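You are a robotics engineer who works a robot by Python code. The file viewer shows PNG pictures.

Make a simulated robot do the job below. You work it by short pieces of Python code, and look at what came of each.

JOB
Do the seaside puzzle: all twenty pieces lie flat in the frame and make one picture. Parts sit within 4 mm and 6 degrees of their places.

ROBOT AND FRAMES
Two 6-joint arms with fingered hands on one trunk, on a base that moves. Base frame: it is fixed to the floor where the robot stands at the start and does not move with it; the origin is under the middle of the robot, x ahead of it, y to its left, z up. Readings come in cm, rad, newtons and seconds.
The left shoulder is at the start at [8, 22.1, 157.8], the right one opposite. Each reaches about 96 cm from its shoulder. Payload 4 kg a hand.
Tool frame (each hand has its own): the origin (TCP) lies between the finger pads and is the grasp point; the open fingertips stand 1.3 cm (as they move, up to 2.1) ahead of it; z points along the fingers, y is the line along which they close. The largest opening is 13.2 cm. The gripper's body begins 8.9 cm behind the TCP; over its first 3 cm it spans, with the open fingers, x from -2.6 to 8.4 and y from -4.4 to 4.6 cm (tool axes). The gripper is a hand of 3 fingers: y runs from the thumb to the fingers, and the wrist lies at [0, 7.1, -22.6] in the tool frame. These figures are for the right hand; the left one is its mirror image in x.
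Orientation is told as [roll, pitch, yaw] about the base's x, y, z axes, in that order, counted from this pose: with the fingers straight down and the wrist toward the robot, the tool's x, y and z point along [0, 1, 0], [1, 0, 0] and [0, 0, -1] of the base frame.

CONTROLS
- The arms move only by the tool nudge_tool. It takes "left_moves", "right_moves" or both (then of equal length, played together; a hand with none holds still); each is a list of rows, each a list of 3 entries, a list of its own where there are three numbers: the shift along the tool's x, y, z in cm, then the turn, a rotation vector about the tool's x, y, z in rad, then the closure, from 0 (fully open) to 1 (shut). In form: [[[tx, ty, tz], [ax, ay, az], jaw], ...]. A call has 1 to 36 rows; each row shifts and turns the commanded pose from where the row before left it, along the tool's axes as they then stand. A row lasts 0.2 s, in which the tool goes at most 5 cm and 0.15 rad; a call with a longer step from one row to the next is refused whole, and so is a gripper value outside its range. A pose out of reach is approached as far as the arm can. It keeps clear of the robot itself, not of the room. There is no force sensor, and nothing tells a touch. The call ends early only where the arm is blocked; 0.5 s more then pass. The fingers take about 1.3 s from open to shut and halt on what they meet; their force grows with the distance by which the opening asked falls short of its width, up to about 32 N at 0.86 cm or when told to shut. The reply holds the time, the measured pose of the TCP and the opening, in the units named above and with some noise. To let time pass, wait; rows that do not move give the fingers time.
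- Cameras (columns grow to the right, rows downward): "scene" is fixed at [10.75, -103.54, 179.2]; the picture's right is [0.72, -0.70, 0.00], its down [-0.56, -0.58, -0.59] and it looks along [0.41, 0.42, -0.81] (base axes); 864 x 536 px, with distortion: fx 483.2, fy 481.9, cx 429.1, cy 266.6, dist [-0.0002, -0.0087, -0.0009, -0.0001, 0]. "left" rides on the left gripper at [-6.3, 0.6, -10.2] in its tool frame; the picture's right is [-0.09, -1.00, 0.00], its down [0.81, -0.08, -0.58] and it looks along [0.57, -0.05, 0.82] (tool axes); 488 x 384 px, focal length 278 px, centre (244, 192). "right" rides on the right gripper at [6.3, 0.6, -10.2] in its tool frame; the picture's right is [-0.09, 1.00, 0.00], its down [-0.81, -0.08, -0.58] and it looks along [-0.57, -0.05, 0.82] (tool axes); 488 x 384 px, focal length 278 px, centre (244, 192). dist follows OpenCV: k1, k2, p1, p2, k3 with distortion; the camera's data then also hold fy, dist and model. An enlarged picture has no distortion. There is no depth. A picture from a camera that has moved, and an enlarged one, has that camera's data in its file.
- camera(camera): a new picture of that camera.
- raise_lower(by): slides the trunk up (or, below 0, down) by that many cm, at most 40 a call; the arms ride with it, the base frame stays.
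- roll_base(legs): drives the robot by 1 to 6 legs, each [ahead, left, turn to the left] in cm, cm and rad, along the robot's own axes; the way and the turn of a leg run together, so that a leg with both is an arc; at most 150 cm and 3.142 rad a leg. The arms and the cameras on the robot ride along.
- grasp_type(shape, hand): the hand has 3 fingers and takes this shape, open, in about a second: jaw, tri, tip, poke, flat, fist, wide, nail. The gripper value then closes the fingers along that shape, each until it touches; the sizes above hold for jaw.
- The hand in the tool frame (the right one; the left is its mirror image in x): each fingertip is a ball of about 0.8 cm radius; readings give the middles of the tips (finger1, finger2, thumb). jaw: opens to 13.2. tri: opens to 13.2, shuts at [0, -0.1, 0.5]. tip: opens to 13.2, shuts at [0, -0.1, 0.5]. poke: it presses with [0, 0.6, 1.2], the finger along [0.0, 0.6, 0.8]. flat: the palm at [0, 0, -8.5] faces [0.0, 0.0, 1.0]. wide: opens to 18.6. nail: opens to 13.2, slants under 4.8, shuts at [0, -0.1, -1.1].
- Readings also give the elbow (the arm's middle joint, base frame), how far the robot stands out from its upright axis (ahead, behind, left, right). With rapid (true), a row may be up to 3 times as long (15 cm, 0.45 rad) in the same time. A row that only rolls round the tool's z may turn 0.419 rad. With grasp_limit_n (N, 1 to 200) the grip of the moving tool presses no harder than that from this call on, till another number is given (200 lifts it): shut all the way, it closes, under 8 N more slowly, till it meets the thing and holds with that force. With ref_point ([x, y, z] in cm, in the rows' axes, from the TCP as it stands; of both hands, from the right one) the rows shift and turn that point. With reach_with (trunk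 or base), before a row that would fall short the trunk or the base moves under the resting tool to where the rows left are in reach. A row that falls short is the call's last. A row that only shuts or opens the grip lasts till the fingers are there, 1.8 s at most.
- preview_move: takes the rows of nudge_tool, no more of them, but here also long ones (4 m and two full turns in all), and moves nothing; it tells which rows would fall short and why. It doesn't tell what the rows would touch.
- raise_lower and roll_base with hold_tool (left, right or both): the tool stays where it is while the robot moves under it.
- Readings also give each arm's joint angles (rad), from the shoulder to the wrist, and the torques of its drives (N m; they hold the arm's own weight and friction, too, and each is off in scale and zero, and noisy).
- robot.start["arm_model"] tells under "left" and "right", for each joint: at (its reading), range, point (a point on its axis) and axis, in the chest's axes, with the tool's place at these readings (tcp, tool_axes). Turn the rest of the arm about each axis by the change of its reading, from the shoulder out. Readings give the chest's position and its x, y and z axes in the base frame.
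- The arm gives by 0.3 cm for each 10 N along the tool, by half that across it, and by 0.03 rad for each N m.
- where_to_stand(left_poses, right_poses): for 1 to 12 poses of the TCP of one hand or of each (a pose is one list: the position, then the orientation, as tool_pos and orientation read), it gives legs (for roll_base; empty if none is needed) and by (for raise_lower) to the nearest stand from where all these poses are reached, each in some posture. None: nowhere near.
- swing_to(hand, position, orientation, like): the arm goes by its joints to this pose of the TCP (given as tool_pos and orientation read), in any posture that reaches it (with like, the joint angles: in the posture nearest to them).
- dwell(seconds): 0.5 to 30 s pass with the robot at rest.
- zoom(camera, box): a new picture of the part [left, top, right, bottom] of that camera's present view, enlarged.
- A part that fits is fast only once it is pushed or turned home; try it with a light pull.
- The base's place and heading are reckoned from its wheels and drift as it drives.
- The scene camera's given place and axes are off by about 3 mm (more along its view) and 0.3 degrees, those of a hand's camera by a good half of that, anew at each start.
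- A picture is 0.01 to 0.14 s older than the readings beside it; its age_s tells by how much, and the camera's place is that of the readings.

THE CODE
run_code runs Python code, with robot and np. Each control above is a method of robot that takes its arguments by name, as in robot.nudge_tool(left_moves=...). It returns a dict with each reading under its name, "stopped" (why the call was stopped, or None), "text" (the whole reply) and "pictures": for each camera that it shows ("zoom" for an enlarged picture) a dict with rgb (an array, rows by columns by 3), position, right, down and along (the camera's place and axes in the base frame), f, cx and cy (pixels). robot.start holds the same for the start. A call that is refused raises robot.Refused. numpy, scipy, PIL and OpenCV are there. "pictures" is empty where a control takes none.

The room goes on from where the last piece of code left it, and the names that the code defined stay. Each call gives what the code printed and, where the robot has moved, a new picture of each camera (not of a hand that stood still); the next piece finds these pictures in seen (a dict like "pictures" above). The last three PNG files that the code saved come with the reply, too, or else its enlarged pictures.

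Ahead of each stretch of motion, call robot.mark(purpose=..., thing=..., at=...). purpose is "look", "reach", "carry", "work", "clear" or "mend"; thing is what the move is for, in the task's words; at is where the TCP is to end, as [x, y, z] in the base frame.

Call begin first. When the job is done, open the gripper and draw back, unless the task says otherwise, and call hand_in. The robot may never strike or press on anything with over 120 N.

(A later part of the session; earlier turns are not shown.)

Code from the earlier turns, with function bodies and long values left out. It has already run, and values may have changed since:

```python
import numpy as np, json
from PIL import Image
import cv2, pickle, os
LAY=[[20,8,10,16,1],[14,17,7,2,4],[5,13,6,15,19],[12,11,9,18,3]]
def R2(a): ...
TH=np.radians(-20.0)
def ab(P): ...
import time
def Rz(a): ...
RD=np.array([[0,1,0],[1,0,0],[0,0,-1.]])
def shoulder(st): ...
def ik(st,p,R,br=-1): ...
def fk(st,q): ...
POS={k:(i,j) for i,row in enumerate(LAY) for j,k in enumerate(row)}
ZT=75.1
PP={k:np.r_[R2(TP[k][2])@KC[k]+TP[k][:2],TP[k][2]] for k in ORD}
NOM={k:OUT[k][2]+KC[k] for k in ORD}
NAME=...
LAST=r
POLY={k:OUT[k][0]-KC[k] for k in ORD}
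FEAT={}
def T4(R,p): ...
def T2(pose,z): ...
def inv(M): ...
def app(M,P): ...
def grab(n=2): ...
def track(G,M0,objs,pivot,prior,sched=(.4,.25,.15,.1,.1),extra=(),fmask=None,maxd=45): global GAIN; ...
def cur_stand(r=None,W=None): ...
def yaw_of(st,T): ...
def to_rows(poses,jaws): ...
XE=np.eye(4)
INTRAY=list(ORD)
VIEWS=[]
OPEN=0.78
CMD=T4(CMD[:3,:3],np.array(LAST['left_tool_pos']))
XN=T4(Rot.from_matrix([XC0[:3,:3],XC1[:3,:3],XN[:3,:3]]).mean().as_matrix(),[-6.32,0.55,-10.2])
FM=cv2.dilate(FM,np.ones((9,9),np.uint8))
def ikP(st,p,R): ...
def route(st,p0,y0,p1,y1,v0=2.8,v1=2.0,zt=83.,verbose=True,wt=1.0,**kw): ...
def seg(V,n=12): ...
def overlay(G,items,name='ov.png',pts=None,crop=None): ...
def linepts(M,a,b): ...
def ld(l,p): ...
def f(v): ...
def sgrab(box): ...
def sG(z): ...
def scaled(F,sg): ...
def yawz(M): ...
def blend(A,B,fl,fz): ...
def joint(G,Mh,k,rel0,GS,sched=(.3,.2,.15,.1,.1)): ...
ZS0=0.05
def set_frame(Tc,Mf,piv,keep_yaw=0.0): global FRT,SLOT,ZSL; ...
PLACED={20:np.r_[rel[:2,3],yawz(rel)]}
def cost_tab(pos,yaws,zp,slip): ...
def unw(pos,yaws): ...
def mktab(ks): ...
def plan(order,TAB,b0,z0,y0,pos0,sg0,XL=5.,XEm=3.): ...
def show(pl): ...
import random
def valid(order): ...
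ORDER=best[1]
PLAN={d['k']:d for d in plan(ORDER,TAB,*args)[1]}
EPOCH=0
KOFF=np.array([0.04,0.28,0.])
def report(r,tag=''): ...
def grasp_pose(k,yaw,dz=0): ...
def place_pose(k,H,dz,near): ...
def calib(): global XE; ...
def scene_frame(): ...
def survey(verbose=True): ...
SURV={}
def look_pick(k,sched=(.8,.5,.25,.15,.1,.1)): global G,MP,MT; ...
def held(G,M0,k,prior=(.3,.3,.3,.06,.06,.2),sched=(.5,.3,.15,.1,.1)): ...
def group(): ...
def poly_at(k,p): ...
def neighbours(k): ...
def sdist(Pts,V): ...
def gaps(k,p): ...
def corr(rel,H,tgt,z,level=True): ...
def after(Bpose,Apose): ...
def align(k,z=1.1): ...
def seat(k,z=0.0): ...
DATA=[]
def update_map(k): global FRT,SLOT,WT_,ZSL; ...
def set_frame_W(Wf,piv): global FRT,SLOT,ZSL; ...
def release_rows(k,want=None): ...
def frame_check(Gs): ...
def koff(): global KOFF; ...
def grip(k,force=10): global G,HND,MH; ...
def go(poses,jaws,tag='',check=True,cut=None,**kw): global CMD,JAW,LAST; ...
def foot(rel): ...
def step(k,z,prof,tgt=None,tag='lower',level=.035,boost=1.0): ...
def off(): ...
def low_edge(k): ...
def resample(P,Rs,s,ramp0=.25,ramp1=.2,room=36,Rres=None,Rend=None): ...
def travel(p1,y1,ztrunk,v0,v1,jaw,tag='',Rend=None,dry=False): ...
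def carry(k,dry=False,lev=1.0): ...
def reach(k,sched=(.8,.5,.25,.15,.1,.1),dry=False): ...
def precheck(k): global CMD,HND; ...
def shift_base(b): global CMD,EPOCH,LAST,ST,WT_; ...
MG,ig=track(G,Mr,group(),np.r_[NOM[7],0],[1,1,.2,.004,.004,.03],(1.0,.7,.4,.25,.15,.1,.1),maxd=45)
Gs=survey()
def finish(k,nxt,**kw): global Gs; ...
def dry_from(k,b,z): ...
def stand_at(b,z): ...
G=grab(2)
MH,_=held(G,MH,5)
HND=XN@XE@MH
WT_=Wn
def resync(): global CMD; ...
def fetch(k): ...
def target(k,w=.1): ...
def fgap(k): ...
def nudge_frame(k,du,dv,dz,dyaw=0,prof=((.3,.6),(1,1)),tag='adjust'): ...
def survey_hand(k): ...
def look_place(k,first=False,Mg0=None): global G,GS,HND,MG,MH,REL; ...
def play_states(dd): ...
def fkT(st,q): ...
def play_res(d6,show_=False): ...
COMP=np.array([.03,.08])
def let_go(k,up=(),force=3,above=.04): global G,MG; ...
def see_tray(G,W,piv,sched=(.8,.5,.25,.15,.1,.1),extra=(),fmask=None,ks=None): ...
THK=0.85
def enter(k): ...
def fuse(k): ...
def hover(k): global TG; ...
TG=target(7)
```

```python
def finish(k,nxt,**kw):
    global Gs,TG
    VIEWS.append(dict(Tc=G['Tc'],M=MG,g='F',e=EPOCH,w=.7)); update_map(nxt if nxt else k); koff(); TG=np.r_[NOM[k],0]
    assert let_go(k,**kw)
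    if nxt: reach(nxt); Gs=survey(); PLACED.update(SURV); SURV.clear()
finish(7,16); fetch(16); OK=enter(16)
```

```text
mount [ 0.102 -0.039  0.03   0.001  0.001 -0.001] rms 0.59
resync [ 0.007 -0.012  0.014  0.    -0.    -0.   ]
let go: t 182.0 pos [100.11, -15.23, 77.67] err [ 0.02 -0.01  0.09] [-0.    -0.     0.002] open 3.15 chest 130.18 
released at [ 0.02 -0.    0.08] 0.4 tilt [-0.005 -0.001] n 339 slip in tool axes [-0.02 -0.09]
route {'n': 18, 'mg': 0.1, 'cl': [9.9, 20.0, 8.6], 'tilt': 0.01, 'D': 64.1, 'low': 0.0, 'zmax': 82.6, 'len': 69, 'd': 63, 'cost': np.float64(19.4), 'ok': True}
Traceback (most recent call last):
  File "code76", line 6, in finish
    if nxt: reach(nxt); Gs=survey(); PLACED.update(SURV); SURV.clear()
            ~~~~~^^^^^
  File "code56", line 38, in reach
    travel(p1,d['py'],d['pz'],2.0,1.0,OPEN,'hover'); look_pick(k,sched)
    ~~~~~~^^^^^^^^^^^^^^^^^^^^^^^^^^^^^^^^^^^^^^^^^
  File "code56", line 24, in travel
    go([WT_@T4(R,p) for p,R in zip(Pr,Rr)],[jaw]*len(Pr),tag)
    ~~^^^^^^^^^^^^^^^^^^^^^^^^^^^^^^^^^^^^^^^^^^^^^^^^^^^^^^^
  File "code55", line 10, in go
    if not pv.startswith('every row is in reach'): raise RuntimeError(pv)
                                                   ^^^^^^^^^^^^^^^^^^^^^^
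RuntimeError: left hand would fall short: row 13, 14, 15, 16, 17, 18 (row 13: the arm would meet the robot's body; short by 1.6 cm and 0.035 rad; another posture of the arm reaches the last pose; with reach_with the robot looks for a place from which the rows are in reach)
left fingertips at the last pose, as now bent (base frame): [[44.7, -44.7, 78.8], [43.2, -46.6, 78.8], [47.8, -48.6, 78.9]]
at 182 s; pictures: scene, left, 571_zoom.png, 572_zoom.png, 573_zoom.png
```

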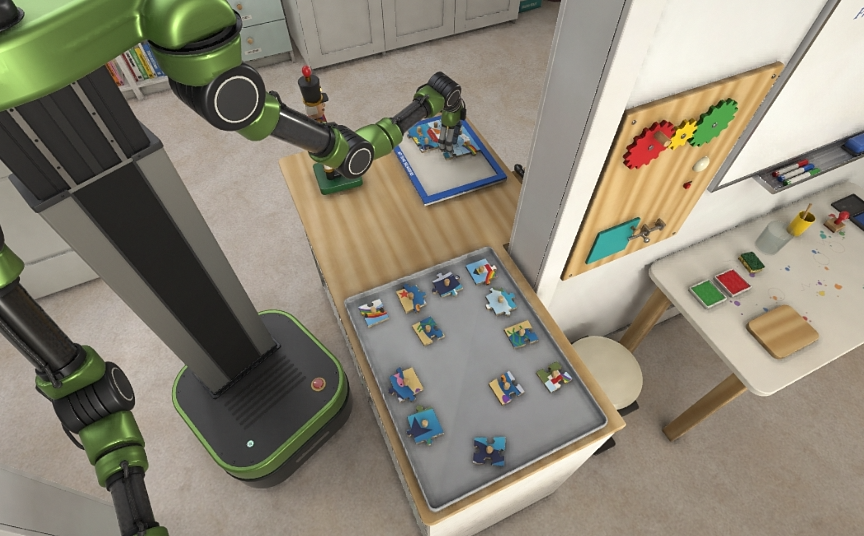

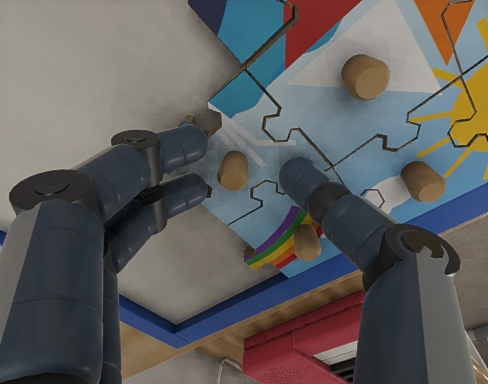

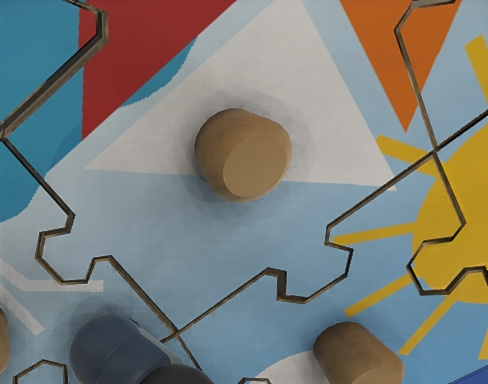

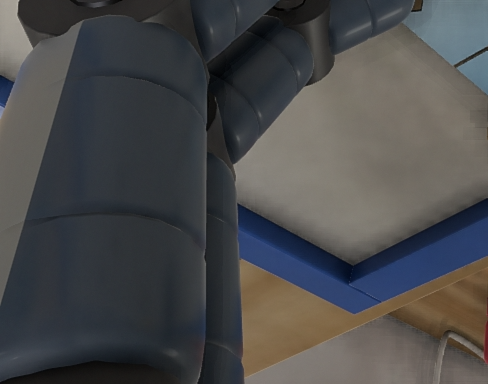

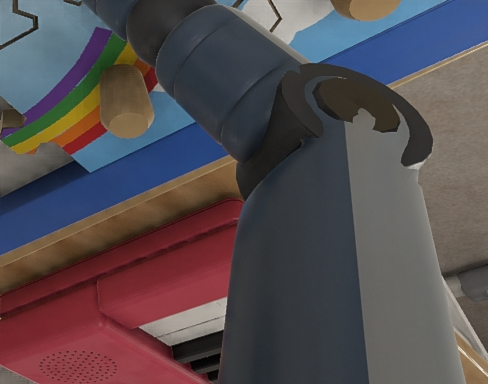

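```python
def probe(pos,yaw,zt):
    st=cur_stand(); p1=np.r_[pos[:2],76.6+st[3]-zt]; T0=inv(WT_)@CMD; p0=T0[:3,3]; y0=yaw_of(st,T0); S=shoulder(st)
    a0,a1=[np.arctan2(p[1]-S[1],p[0]-S[0]) for p in (p0,p1)]; r0,r1=[np.linalg.norm((p-S)[:2]) for p in (p0,p1)]; poses=[]
    for u in np.linspace(0,1,25)[1:]:
        ua=min(1,u*2); ur=u; a=a0+(a1-a0)*ua; r=r0+(r1-r0)*ur; dl=(y0-a0)+((yaw-a1)-(y0-a0))*u
        poses.append(WT_@T4(Rz(a+dl)@RD,[S[0]+r*np.cos(a),S[1]+r*np.sin(a),p0[2]+(p1[2]-p0[2])*u]))
    t=robot.preview_move(left_moves=to_rows(poses,[OPEN]*len(poses)))['text'].split('\n')[0]
    def info(T):
        Tm=inv(WT_)@T; q=ik(st,Tm[:3,3],Tm[:3,:3])
        if q is None: return None
        E=Rz(-st[2])@(fk(st,q)[3]-np.array([st[0],st[1],st[3]])); return q.round(2).tolist(),E.round(1).tolist()
    if t.startswith('every'): return 'ok',info(poses[-1])
    import re; n=int(re.search(r'\(row (\d+)',t).group(1)); return n,t[t.index(': ',t.index('(row'))+2:][:34],info(poses[n-1])
for k,y,z in [(16,-221,130),(16,-190,130),(16,-170,130),(16,-221,120),(16,-221,140),(16,-170,145),(11,-144,142),(12,-123,150),(6,-208,142),(18,-255,136)]:
    print(k,y,z,probe(PP[k],np.radians(y),z))
```

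```text
16 -221 130 ('ok', ([0.04, -0.49, 0.0, 2.29, -0.49, -1.29, -2.35], [-6.1, 21.6, -34.9]))
16 -190 130 ('ok', ([-0.04, -0.39, 0.0, 2.22, -0.69, -1.67, -1.87], [-2.6, 22.6, -36.2]))
16 -170 130 ('ok', ([-0.04, -0.32, 0.0, 2.17, -0.73, -1.9, -1.63], [-0.1, 22.5, -36.8]))
16 -221 120 ('ok', ([0.04, -0.39, 0.0, 2.53, -0.47, -1.6, -2.51], [-2.8, 21.7, -36.1]))
16 -221 140 ('ok', ([0.04, -0.48, 0.0, 1.99, -0.55, -1.04, -2.2], [-5.9, 21.6, -35.0]))
16 -170 145 ('ok', ([-0.04, -0.3, 0.0, 1.72, -0.69, -1.57, -1.34], [0.6, 22.4, -36.9]))
11 -144 142 ('ok', ([0.28, -0.11, 0.0, 1.64, -0.67, -1.74, -1.31], [7.8, 22.0, -37.7]))
12 -123 150 ('ok', ([0.16, 0.28, 0.0, 0.93, -0.48, -1.72, -0.73], [21.7, 24.4, -35.0]))
6 -208 142 ('ok', ([0.57, -0.1, 0.0, 1.63, -0.37, -0.92, -2.54], [8.2, 22.2, -37.7]))
18 -255 136 ('ok', ([-0.09, -0.03, 0.0, 1.73, -0.23, -1.04, -2.78], [10.8, 21.8, -37.6]))
at 182 s; pictures: scene
```

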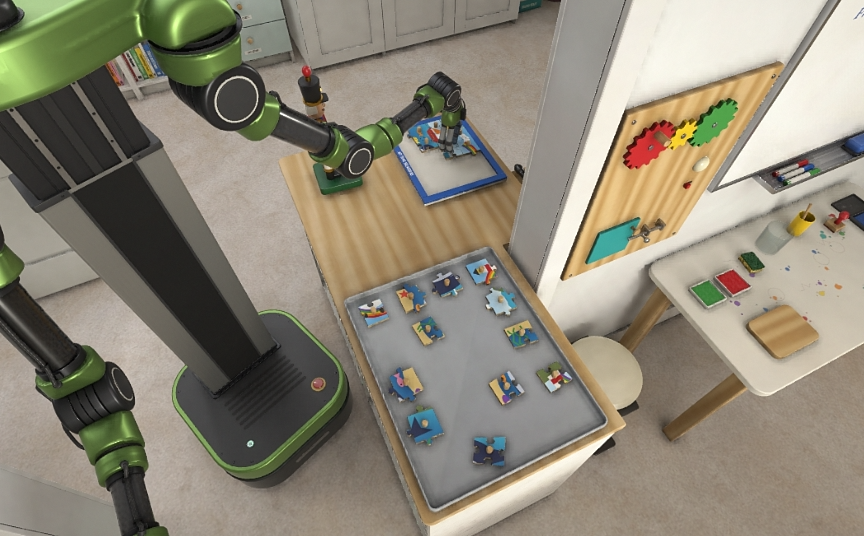

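```python
st=cur_stand(); T0=inv(WT_)@CMD; Pr,Rr,sr,inf=route(st,T0[:3,3],yaw_of(st,T0),grasp_pose(16,PLAN[16]['py'],2.5),PLAN[16]['py'],2.0,1.0)
for n in range(9,18):
    q=ik(st,Pr[n],Rr[n]); print(n+1,q.round(2),(Rz(-st[2])@(fk(st,q)[3]-np.array([st[0],st[1],st[3]]))).round(1))
for a_,r_ in [(-10,26),(-25,26),(-35,26),(-45,24),(-55,22),(10,30),(-10,31)]:
    S=shoulder(st); pos=S[:2]+r_*np.array([np.cos(np.radians(a_)+TH),np.sin(np.radians(a_)+TH)]); print(a_,r_,probe(pos,np.radians(a_-150)+TH,130))
```

```text
route {'n': 18, 'mg': 0.1, 'cl': [9.9, 20.0, 8.6], 'tilt': 0.01, 'D': 64.1, 'low': 0.0, 'zmax': 82.6, 'len': 69, 'd': 63, 'cost': np.float64(19.4), 'ok': True}
10 [ 1.08 -0.22  0.    2.27 -0.18 -1.37 -2.89] [  5.8  18.1 -37.4]
11 [ 0.96 -0.3   0.    2.34 -0.2  -1.36 -2.87] [  3.7  15.9 -36.9]
12 [ 0.82 -0.37  0.    2.39 -0.23 -1.36 -2.81] [  1.1  14.7 -36.3]
13 [ 0.65 -0.43  0.    2.43 -0.29 -1.36 -2.73] [ -1.7  14.8 -35.7]
14 [ 0.45 -0.46  0.    2.45 -0.35 -1.38 -2.63] [ -3.9  16.4 -35.3]
15 [ 0.25 -0.46  0.    2.46 -0.41 -1.42 -2.54] [ -4.9  18.9 -35.3]
16 [ 0.09 -0.45  0.    2.43 -0.46 -1.44 -2.46] [ -5.   20.9 -35.4]
17 [ 0.04 -0.46  0.    2.38 -0.47 -1.39 -2.41] [ -5.3  21.5 -35.3]
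18 [ 0.04 -0.47  0.    2.35 -0.48 -1.37 -2.4 ] [ -5.5  21.5 -35.2]
-10 26 (23, "the arm would meet the robot's bod", ([0.84, -0.44, 0.0, 2.26, -0.43, -1.27, -2.46], [-0.2, 12.9, -35.6]))
-25 26 (23, "the arm would meet the robot's bod", ([0.58, -0.44, 0.0, 2.26, -0.43, -1.27, -2.46], [-2.3, 15.3, -35.6]))
-35 26 (23, "the arm would meet the robot's bod", ([0.41, -0.44, 0.0, 2.26, -0.43, -1.27, -2.46], [-3.4, 17.2, -35.6]))
-45 24 (24, "the arm would meet the robot's bod", ([0.2, -0.54, 0.0, 2.32, -0.46, -1.25, -2.39], [-7.7, 18.9, -34.1]))
-55 22 ('ok', ([0.0, -0.6, 0.0, 2.35, -0.48, -1.23, -2.36], [-10.1, 22.1, -33.1]))
10 30 ('ok', ([1.21, -0.36, 0.0, 2.21, -0.43, -1.29, -2.47], [4.5, 12.9, -36.4]))
-10 31 ('ok', ([0.86, -0.34, 0.0, 2.19, -0.43, -1.29, -2.48], [2.3, 15.4, -36.7]))
at 182 s; pictures: scene
```

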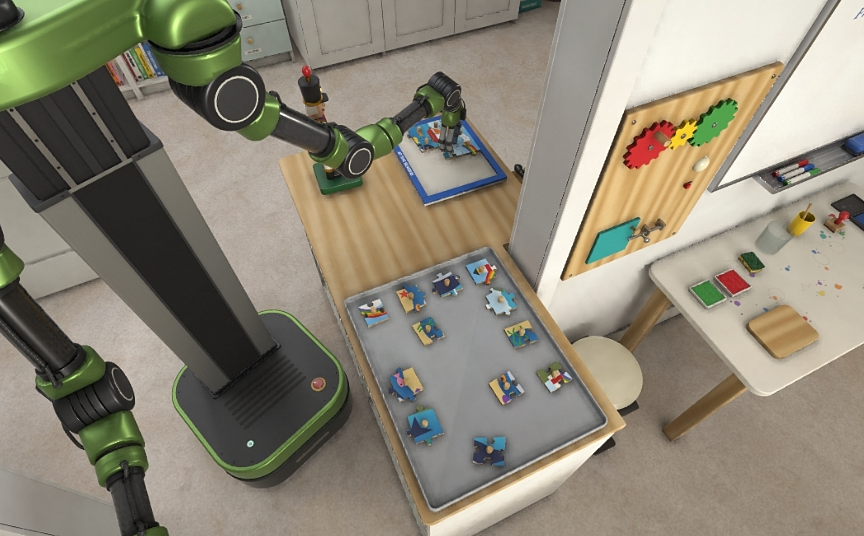

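```python
_ikP0=ikP
def ikP(st,p,R):
    q,D,cl=_ikP0(st,p,R); rr=3.8*np.cos(q[:,1])+37.5*np.sin(q[:,1]); ex=8+rr*np.cos(q[:,0]); ey=22.1+rr*np.sin(q[:,0])
    return q,D,np.c_[cl,np.hypot(np.maximum(ex+9,0),np.maximum(ey-9,0))-9.5]
reach(16); Gs=survey(); PLACED.update(SURV); SURV.clear()
fetch(16); OK=enter(16)
```

```text
route {'n': 18, 'mg': 0.1, 'cl': [9.9, 18.7, 8.6, 3.2], 'tilt': 0.04, 'D': 64.1, 'low': 0.0, 'zmax': 82.8, 'len': 70, 'd': 63, 'cost': np.float64(19.7), 'ok': True}
hover: t 187.0 pos [45.69, -47.18, 79.41] err [-0.08 -0.09  0.04] [-0.005 -0.001 -0.005] open 2.88 chest 130.19 
tray [ 0.21 -0.2   0.03] 1786 / 2974
piece [-0.005 -0.004  0.003  0.     0.     0.   ] 560 knob in tool [-0.01 -0.19  4.17]
survey 20:(+0.03,+0.08,+0.4|0.79) 14:(-0.00,+0.09,+0.5|0.90) 8:(+0.08,+0.09,+0.0|0.87) 17:(+0.05,+0.10,+0.4|0.88) 10:(+0.08,+0.10,+0.1|0.94) 5:(-0.03,+0.05,-0.6|0.90) 13:(-0.05,+0.06,+0.0|0.77) 7:(+0.05,+0.05,+0.1|0.86)
mount [ 0.101 -0.031  0.027  0.001  0.001 -0.   ] rms 0.63
resync [-0.004 -0.     0.004 -0.    -0.    -0.   ]
route {'n': 18, 'mg': 0.15, 'cl': [13.8, 14.6, 8.7, 2.8], 'tilt': 0.02, 'D': 68.4, 'low': 0.0, 'zmax': 83.0, 'len': 70, 'd': 62, 'cost': np.float64(20.5), 'ok': True}
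dry 0.14647939188898418 [ 1.38  0.73  0.    0.85 -0.57 -1.19 -2.1 ]
grip: t 188.7 pos [45.96, -47.25, 76.81] err [-0.1   0.04  0.12] [-0.006 -0.003 -0.005] open 1.11 chest 130.19 
tips [[-1.23, 1.48, 0.49], [1.13, 1.46, 0.51], [0.03, -1.41, 0.4]]
held: n 230/296 med 0.08 at [0.04 0.58 1.39] tilt [ 0.008 -0.001] turn -1.6
Traceback (most recent call last):
  File "code79", line 7, in <module>
    fetch(16); OK=enter(16)
    ~~~~~^^^^
  File "code66", line 3, in fetch
    update_map(k); precheck(k); grip(k,force=8); hover(k)
                                ~~~~^^^^^^^^^^^
  File "code53", line 13, in grip
    assert info['n']>.6*info['tried'] and np.abs(HND[:2,3]-KOFF[:2]).max()<.3 and np.abs(HND[:2,2]).max()<.09
           ^^^^^^^^^^^^^^^^^^^^^^^^^^^^^^^^^^^^^^^^^^^^^^^^^^^^^^^^^^^^^^^^^^^^^^^^^^^^^^^^^^^^^^^^^^^^^^^^^^
AssertionError
at 189 s; pictures: scene, left, ov.png
```

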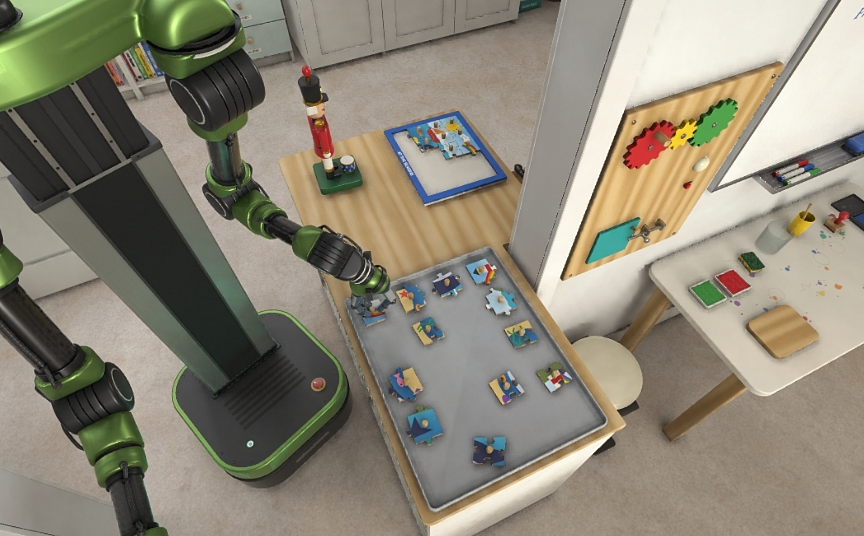

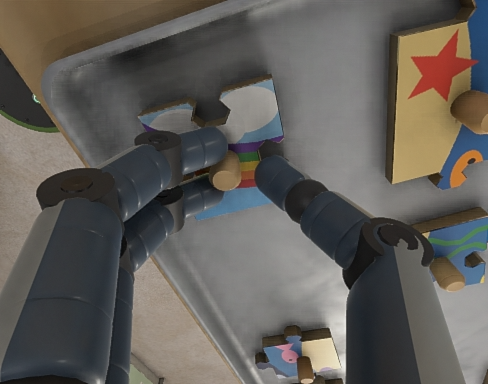

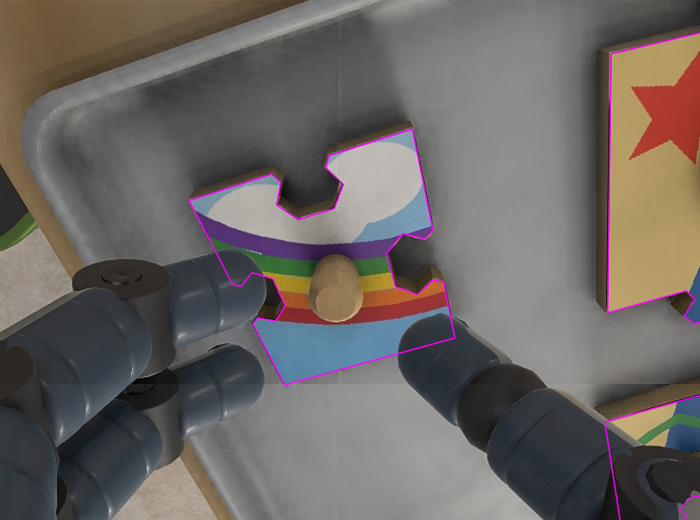

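```python
r=robot.camera(camera='left'); print({k:v for k,v in r.items() if k in('t','left_opening','left_fingertips')})
za=robot.zoom(camera='left',box=[190,110,320,212])['pictures']['zoom']
zs_=robot.zoom(camera='scene',box=[310,265,454,354])['pictures']['zoom']
Image.fromarray(cv2.resize(za['rgb'],None,fx=2,fy=2,interpolation=cv2.INTER_CUBIC)).save('a.png')
Image.fromarray(cv2.resize(zs_['rgb'][120:400,200:560],None,fx=2.5,fy=2.5,interpolation=cv2.INTER_CUBIC)).save('z.png')
```

```text
{}
at 189 s; pictures: a.png, z.png
```

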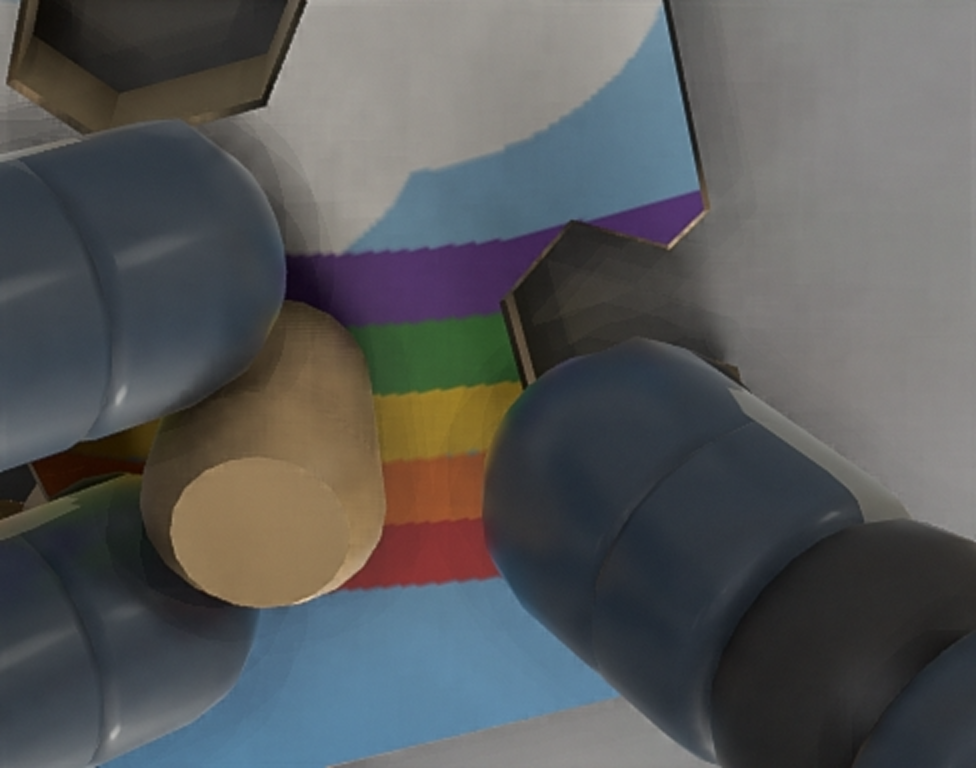

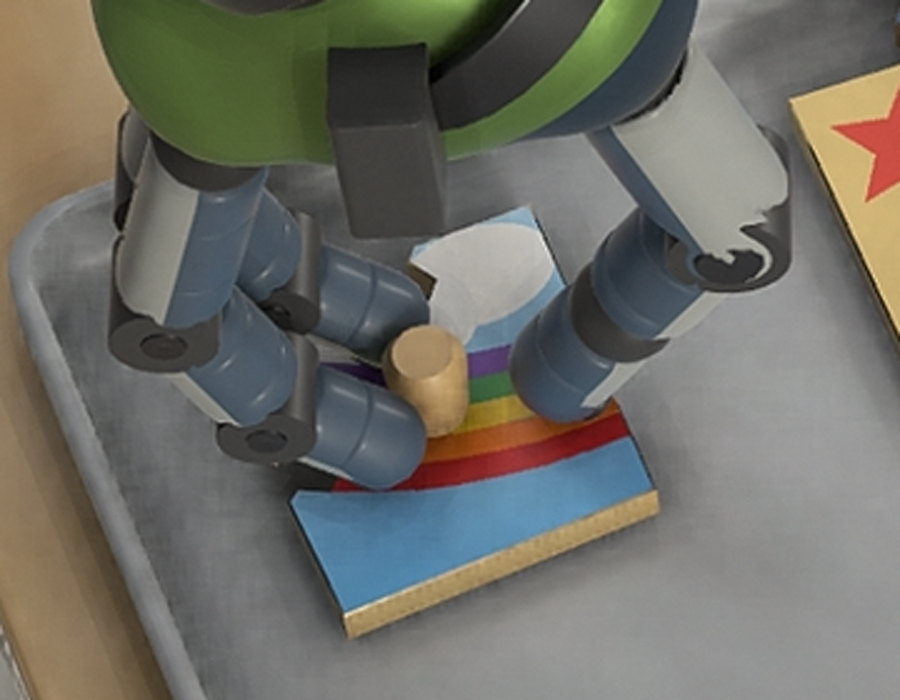

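```python
def regrip(k,dz=.15):
    global G,MH,HND
    d=np.r_[HND[:2,3]-KOFF[:2]-[0,.08],-dz]; robot.mark(purpose="mend",thing=NAME[k],at=app(CMD,d).round(1).tolist())
    B=CMD@T4(np.eye(3),d); M0=inv(XN@XE)@T4(np.eye(3),-d)@HND
    go([CMD.copy(),B,B],[.84,.84,1.],'regrip',grasp_limit_n=8); print('tips',LAST['left_fingertips'])
    G=grab(2); MH,info=held(G,M0,k); HND=XN@XE@MH; overlay(G,[(MH,POLY[k],(255,0,255))],crop=(200,40,780,520))
    return LAST['left_opening']<.7
print(regrip(16))
```

```text
regrip: t 190.9 pos [45.89, -47.06, 76.79] err [ 0.09  0.06 -0.05] [-0.005 -0.001 -0.005] open 0.45 chest 130.18 
tips [[-1.25, 0.97, 0.46], [1.18, 0.87, 0.5], [0.05, -1.0, 0.29]]
held: n 234/296 med 0.09 at [-0.03  0.18  1.38] tilt [0.005 0.02 ] turn -1.4
True
at 191 s; pictures: scene, left, ov.png
```

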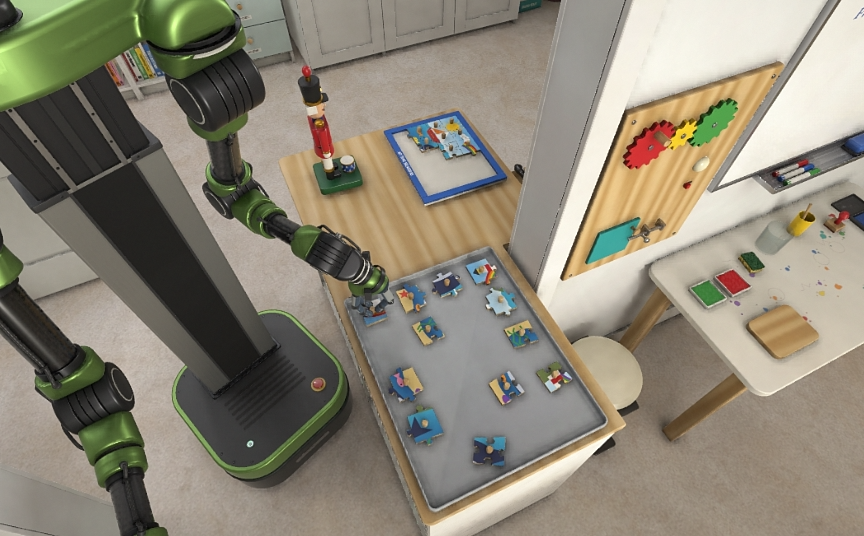

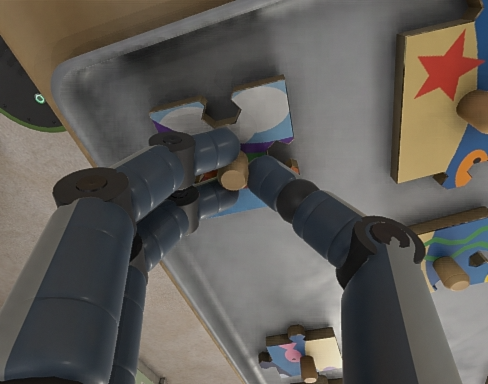

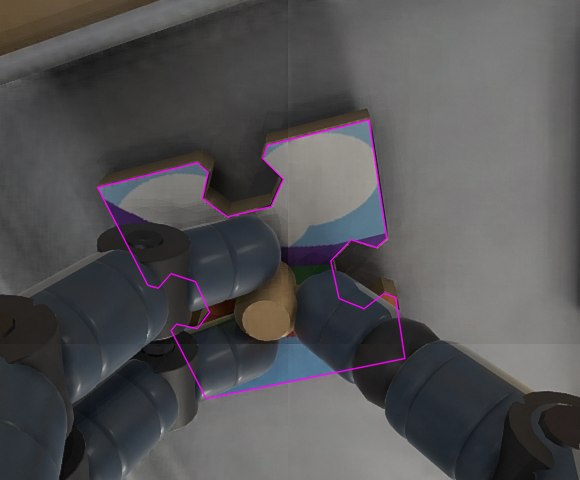

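```python
def grip(k,force=8):
    global G,MH,HND
    H=XN@XE@MP; tr=app(inv(H),np.array([[H[0,3]+x,H[1,3]-y,H[2,3]] for y in (1.6,2.0,2.4,2.8) for x in (-.25,.25)]))[:,:2]
    over=sdist(tr,POLY[k]).max()>0; gh=1.63 if over else 1.52
    d=H[:3,3]-KOFF-[0,0,gh]; assert np.abs(d[:2]).max()<.7
    poses=[CMD@T4(np.eye(3),d*[a,a,f]) for a,f in ((.8,.3),(1,.72),(1,1))]; poses.append(poses[-1])
    go(poses,[OPEN]*3+[1.0],'grip',grasp_limit_n=force)
    G=grab(2); MH,info=held(G,inv(XN@XE)@T4(np.eye(3),-d)@H,k); HND=XN@XE@MH
    INTRAY.remove(k)
    if not(LAST['left_opening']<.75 and info['n']>.55*info['tried'] and np.abs(HND[:2,3]-KOFF[:2]).max()<.4 and np.abs(HND[:2,2]).max()<.09):
        overlay(G,[(MH,POLY[k],(255,0,255))],crop=(200,40,780,520)); print(LAST['left_fingertips'],over); raise RuntimeError('doubtful grip')
GH=1.55
hover(16); OK=enter(16)
```

```text
route {'n': 18, 'mg': 0.14, 'cl': [13.9, 14.3, 8.7, 2.9], 'tilt': 0.02, 'D': 68.7, 'low': 0.0, 'zmax': 82.9, 'len': 70, 'd': 62, 'cost': np.float64(20.7), 'ok': True}
carry: t 195.8 pos [103.53, -23.21, 78.59] err [ 0.14  0.05 -0.01] [-0.002 -0.001 -0.004] open 0.47 chest 130.23 
held: n 239/307 med 0.10 at [-0.    0.25  1.33] tilt [0.001 0.028] turn -2.9
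group 1244/1363 | hand only [ 0.02 -0.34  1.44] | with scene (336) [ 0.041 -0.349  1.398] yaw -3.18 tilt [-0.012  0.008]
neighbours 10:[ 0. -0.],-0.0,n732 7:[0.02 0.01],-0.1,n146
target [0.03 0.07] -0.4 deg, least gap 0.077 (nominal 0.011)
lower: t 197.0 pos [103.44, -22.83, 78.39] err [-0.04  0.01  0.01] [-0.001  0.005  0.002] open 0.47 chest 130.23 
held: n 237/307 med 0.10 at [0.   0.25 1.34] tilt [0.002 0.031] turn -0.1
group 1243/1373 | hand only [-0.08  0.09  1.17] | with scene (341) [-0.062  0.081  1.126] yaw -0.22 tilt [-0.008  0.009]
  asked [-0.02  0.42 -0.22]  missed by [-0.08  0.01 -0.05] 0.15 foot gap 0.002
lower: t 197.4 pos [103.49, -22.84, 78.39] err [-0.07  0.03  0.09] [-0.     0.006  0.004] open 0.47 chest 130.23 
held: n 237/308 med 0.09 at [0.   0.25 1.34] tilt [0.001 0.031] turn -0.1
group 1238/1364 | hand only [-0.01  0.1   1.18] | with scene (358) [0.004 0.092 1.148] yaw -0.17 tilt [-0.007  0.007]
  asked [ 0.08 -0.   -0.08]  missed by [-0.02  0.02  0.1 ] 0.2 foot gap 0.063
lower: t 198.5 pos [103.64, -22.86, 77.73] err [0.07 0.03 0.06] [-0.006  0.    -0.002] open 0.48 chest 130.23 
held: n 234/306 med 0.10 at [-0.01  0.27  1.33] tilt [0.003 0.037] turn 0.4
group 1202/1308 | hand only [0.06 0.08 0.57] | with scene (400) [0.069 0.08  0.545] yaw -0.09 tilt [-0.01   0.005]
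  asked [ 0.02 -0.02 -0.63]  missed by [0.05 0.   0.03] 0.29 foot gap 0.059
entered
at 198 s; pictures: scene, left, ov.png
```

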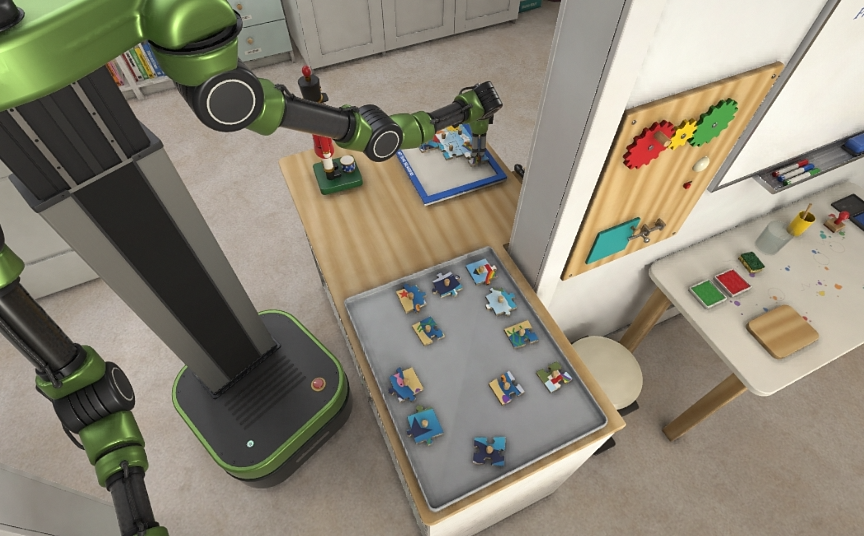

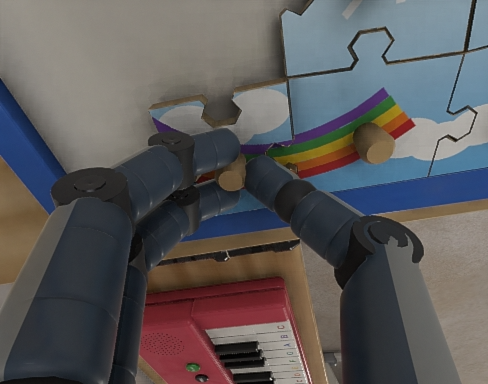

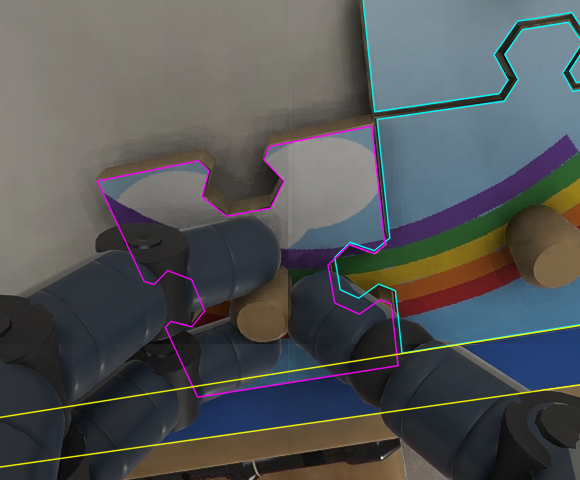

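```python
COMP=np.array([.02,.03])
def let_go(k,up=(),force=3,above=.14):
    global G,MG
    f=foot(REL); PLACED[k]=f.copy(); Rf=R2(FRT[2]+yawz(WT_)); comp=Rf.T@(CMD[:2,:2]@COMP); df=np.clip(TG[:2]-f[:2]+comp,-.1,.1); d=Rf@df; dz=min(ZS0+above-.3*low_edge(k)-REL[2,3],0)
    mv=lambda a,z:T4(np.eye(3),[a*d[0],a*d[1],z])@CMD; poses=[mv(.6,.6*dz),mv(1,dz),mv(1,dz),mv(1,dz+.4)]+[mv(1,dz+u) for u in up]
    robot.mark(purpose="clear",thing=NAME[k],at=poses[-1][:3,3].round(1).tolist()); A=CMD.copy()
    go(poses,[1.,1.,.86,.86]+[OPEN]*len(up),'let go',grasp_limit_n=force)
    G=grab(2); others=[g for g in group() if g[0] is not FEAT[k]]; Mg=after(CMD,A); kn=[(Mg@T2(f,ZS0),'knob',None)]
    MG,ig=track(G,Mg,others,np.r_[NOM[k],0],[.2,.2,.1,.004,.004,.01],(.35,.25,.15,.1),kn,maxd=35)
    Mk,ik_=track(G,MG@T2(f,ZS0),[(FEAT[k],np.eye(4),True)],np.zeros(3),[.3,.3,.1,.03,.03,.05],(.3,.2,.12,.1)); r=inv(MG)@Mk
    print('released at',(r[:3,3]-np.r_[NOM[k],0]).round(2),round(np.degrees(yawz(r)),1),'tilt',r[:2,2].round(3),'n',ik_['n'],'slip in tool axes',(CMD[:2,:2].T@Rf@(r[:2,3]-f[:2]-df)).round(2))
    PLACED[k]=np.r_[r[:2,3],yawz(r)]
    return abs(r[2,3]-ZS0)<.2 and np.abs(r[:2,2]).max()<.04
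rest=ORDER[ORDER.index(12):]; ST=cur_stand(); B0=ab(shoulder(ST))[1]; BS=np.array([B0]); CB=np.zeros((1,1)); TAB=mktab(rest); T0=inv(WT_)@CMD
args=(B0,ST[3],yaw_of(ST,T0),T0[:3,3],-1); PLACED[16]=foot(REL)
def all_orders(done,rest):
    if not rest: yield []; return
    for k in rest:
        i,j=POS[k]
        if (i==0 or LAY[i-1][j] in done) and (j==0 or LAY[i][j-1] in done):
            for o in all_orders(done|{k},[r for r in rest if r!=k]): yield [k]+o
def replan(rest,limit=150):
    os_=list(all_orders(set(PLACED),rest)); random.shuffle(os_); os_=[rest]+os_; t0=time.time(); res=[]
    for o in os_:
        res.append((plan(o,TAB,*args)[0],o))
        if time.time()-t0>limit: break
    res.sort(); print(len(os_),len(res),res[:3]); return res[0][1]
bo=replan(rest,60); show(plan(bo,TAB,*args))
```

```text
2311 2311 [(np.float64(62.92463576586606), [12, 11, 6, 1, 2, 9, 4, 15, 19, 18, 3]), (np.float64(62.92463576586606), [12, 11, 6, 1, 2, 9, 4, 15, 19, 18, 3]), (np.float64(63.08501708300473), [6, 12, 11, 1, 2, 9, 4, 15, 19, 18, 3])]
total 62.9
 12 pick b  -11 z  150 yaw  -123 -1 c 0.1 | place b  -11 z  142 yaw  -130 -1 c 1.4
 11 pick b  -11 z  142 yaw  -144 -1 c 0.0 | place b  -11 z  142 yaw  -145 -1 c 0.4
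  6 pick b  -11 z  142 yaw  -208 -1 c 0.0 | place b  -11 z  142 yaw  -125 -1 c 0.0
  1 pick b  -11 z  142 yaw  -104 -1 c 1.2 | place b  -11 z  124 yaw    75 +1 c 0.7
  2 pick b  -11 z  124 yaw    97 +1 c 0.9 | place b  -11 z  124 yaw   -85 -1 c 0.7
  9 pick b  -11 z  124 yaw  -150 -1 c 1.0 | place b  -11 z  124 yaw  -155 -1 c 0.2
  4 pick b  -11 z  124 yaw  -234 -1 c 0.2 | place b  -11 z  124 yaw  -150 -1 c 0.0
 15 pick b  -11 z  124 yaw  -216 -1 c 0.0 | place b  -11 z  136 yaw    80 +1 c 0.0
 19 pick b  -11 z  136 yaw   -14 +1 c 0.0 | place b  -11 z  136 yaw  -105 -1 c 0.0
 18 pick b  -11 z  136 yaw  -255 -1 c 0.0 | place b  -11 z  136 yaw   -80 -1 c 0.1
  3 pick b  -11 z  136 yaw  -185 -1 c 0.0 | place b  -11 z  136 yaw   -95 -1 c 0.0
at 198 s; pictures: none, as the robot has not moved
```

```python
PLAN.update({d['k']:d for d in plan(bo,TAB,*args)[1]}); del PLACED[16]
finish(16,12); fetch(12)
```

```text
mount [ 0.091 -0.033  0.032  0.001  0.001 -0.001] rms 0.66
resync [ 0.021 -0.001  0.009 -0.    -0.     0.   ]
let go: t 200.4 pos [103.62, -22.9, 77.87] err [0.12 0.06 0.13] [-0.005 -0.004 -0.002] open 1.91 chest 130.22 
released at [0.06 0.1  0.1 ] -0.2 tilt [-0.003  0.004] n 376 slip in tool axes [ 0.01 -0.14]
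route {'n': 17, 'mg': 0.12, 'cl': [18.2, 5.3, 17.7, 19.4], 'tilt': 0.0, 'D': 69.3, 'low': 0.1, 'zmax': 97.9, 'len': 67, 'd': 63, 'cost': np.float64(18.6), 'ok': True}
trunk: t 203.4 pos [103.59, -22.99, 97.8] err [ 0.09 -0.03 -0.06] [-0.007 -0.001 -0.004] open 1.86 chest 150.31 
hover: t 207.8 pos [52.85, -59.55, 79.47] err [ 0.24 -0.03  0.02] [-0.002 -0.002 -0.005] open 2.82 chest 150.35 
tray [-0.04  0.03  0.04] 2294 / 4254
piece [ 0.006 -0.    -0.008 -0.     0.     0.   ] 511 knob in tool [-0.03  0.07  4.11]
survey 20:(+0.03,+0.08,+0.4|0.79) 14:(-0.00,+0.09,+0.6|0.89) 8:(+0.08,+0.08,+0.0|0.88) 17:(+0.05,+0.10,+0.4|0.88) 10:(+0.08,+0.07,+0.1|0.96) 5:(-0.03,+0.05,-0.6|0.90) 13:(-0.05,+0.06,+0.0|0.76) 7:(+0.05,+0.05,+0.1|0.86) 16:(+0.07,+0.06,-0.1|0.79)
mount [ 0.087 -0.032  0.029  0.001  0.001 -0.001] rms 0.66
resync [ 0.019 -0.006 -0.001 -0.001 -0.     0.   ]
route {'n': 19, 'mg': 0.07, 'cl': [5.3, 17.2, 15.2, 11.5], 'tilt': 0.0, 'D': 67.8, 'low': 0.0, 'zmax': 86.9, 'len': 76, 'd': 71, 'cost': np.float64(21.0), 'ok': True}
dry 0.06788645692337858 [ 1.8   0.5   0.    0.89 -0.48 -0.86 -2.33]
grip: t 210.3 pos [52.7, -59.41, 76.81] err [ 0.05 -0.01 -0.06] [ 0.    -0.003 -0.006] open 0.29 chest 150.35 
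held: n 266/296 med 0.06 at [-0.05  0.47  1.36] tilt [-0.002 -0.002] turn -0.9
route {'n': 19, 'mg': 0.07, 'cl': [5.5, 17.1, 15.1, 11.6], 'tilt': 0.0, 'D': 68.2, 'low': 0.0, 'zmax': 86.7, 'len': 76, 'd': 72, 'cost': np.float64(21.1), 'ok': True}
carry: t 214.7 pos [92.68, 0.12, 86.49] err [ 0.14 -0.06 -0.12] [-0.     0.     0.006] open 0.2 chest 150.22 
trunk: t 216.2 pos [92.56, 0.18, 78.47] err [ 0.02  0.   -0.12] [ 0.001  0.    -0.001] open 0.19 chest 142.32 
held: n 259/292 med 0.06 at [0.01 0.54 1.39] tilt [-0.029  0.02 ] turn -0.7
group 3279/3758 | hand only [ 0.   -0.09  1.29] | with scene (274) [ 0.031 -0.092  1.223] yaw -0.73 tilt [-0.04   0.001]
neighbours 5:[0.01 0.01],-0.0,n272 13:[0.01 0.03],-0.1,n132
target [-0.02  0.04] 0.1 deg, least gap 0.084 (nominal 0.040)
at 216 s; pictures: scene, right, left, ov.png
```

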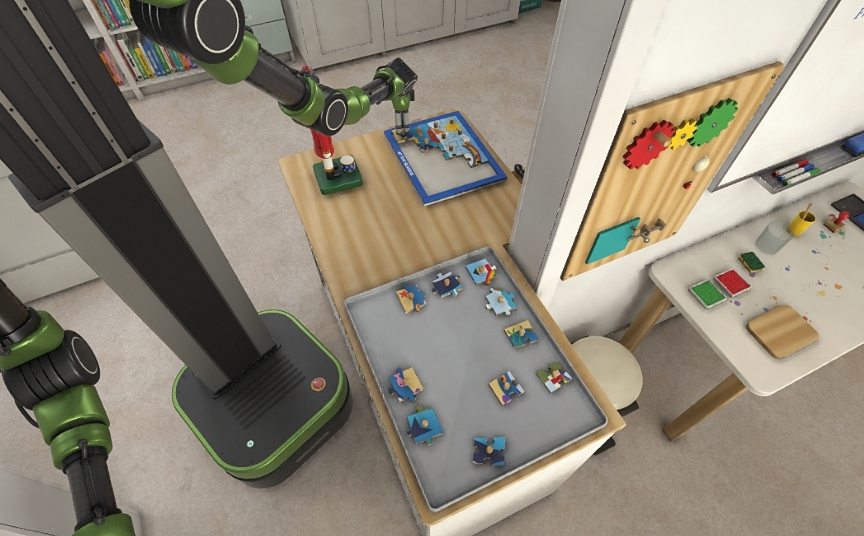

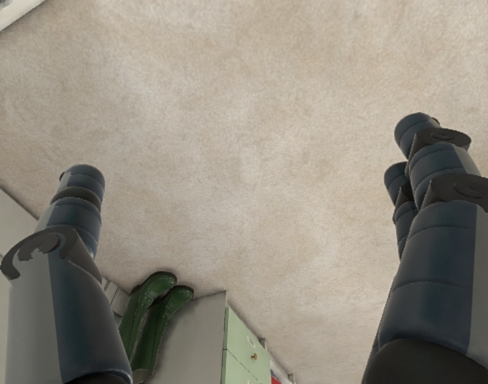

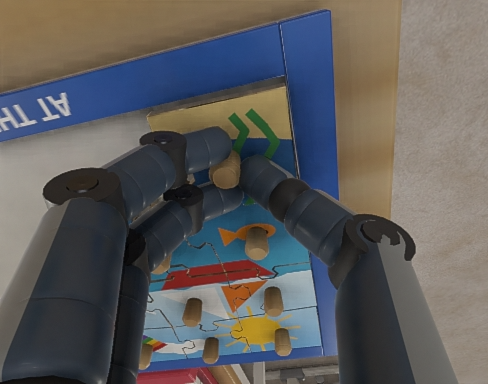

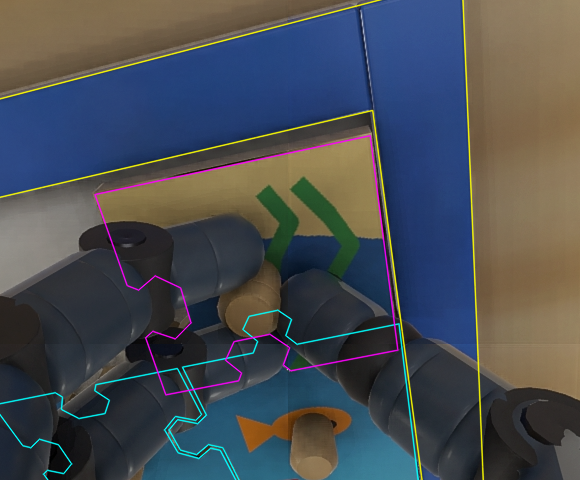

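```python
COMP=np.array([.02,.09]); print(LAST['left_fingertips'])
OK=enter(12)
```

```text
[[-1.24, 1.3, 0.5], [1.24, 0.6, 0.4], [0.04, -0.78, 0.32]]
lower: t 217.6 pos [92.51, 0.33, 78.38] err [-0.07  0.03 -0.1 ] [-0.004 -0.005 -0.006] open 0.19 chest 142.32 
held: n 250/290 med 0.07 at [0.01 0.53 1.4 ] tilt [-0.032  0.029] turn 0.1
group 3247/3686 | hand only [-0.22 -0.01  1.19] | with scene (282) [-0.188 -0.017  1.12 ] yaw -0.00 tilt [-0.01  0.  ]
  asked [-0.05  0.13 -0.1 ] level missed by [-0.17 -0.05  0.  ] -0.1 foot gap -0.047
lower: t 218.4 pos [92.72, 0.3, 78.34] err [-0.02 -0.01 -0.06] [-0.001 -0.003  0.002] open 0.19 chest 142.32 
held: n 246/292 med 0.06 at [0.02 0.54 1.4 ] tilt [-0.037  0.022] turn -0.2
group 3174/3621 | hand only [-0.    0.03  1.06] | with scene (283) [0.017 0.03  1.014] yaw 0.44 tilt [-0.011  0.002]
  asked [ 0.16  0.05 -0.08]  missed by [ 0.04 -0.01 -0.03] 0.34 foot gap 0.031
lower: t 219.0 pos [92.74, 0.37, 78.23] err [ 0.03  0.04 -0.17] [ 0.    -0.004 -0.001] open 0.19 chest 142.32 
held: n 249/292 med 0.06 at [0.02 0.54 1.4 ] tilt [-0.038  0.02 ] turn -0.1
group 3200/3630 | hand only [-0.05  0.1   1.06] | with scene (277) [-0.022  0.095  1.   ] yaw -0.07 tilt [-0.012  0.002]
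  asked [-0.04  0.01  0.  ]  missed by [ 0.01  0.06 -0.02] -0.17 foot gap 0.048
lower: t 220.0 pos [92.69, 0.16, 77.84] err [ 0.01 -0.12 -0.08] [ 0.    -0.004 -0.004] open 0.19 chest 142.32 
held: n 251/292 med 0.06 at [0.01 0.54 1.4 ] tilt [-0.036  0.022] turn -0.1
group 3048/3524 | hand only [-0.04 -0.03  0.58] | with scene (275) [-0.018 -0.036  0.536] yaw -0.02 tilt [-0.01   0.003]
  asked [-0.01 -0.06 -0.48]  missed by [ 0.01 -0.07  0.02] -0.12 foot gap 0.018
entered
at 220 s; pictures: scene, left, ov.png
```

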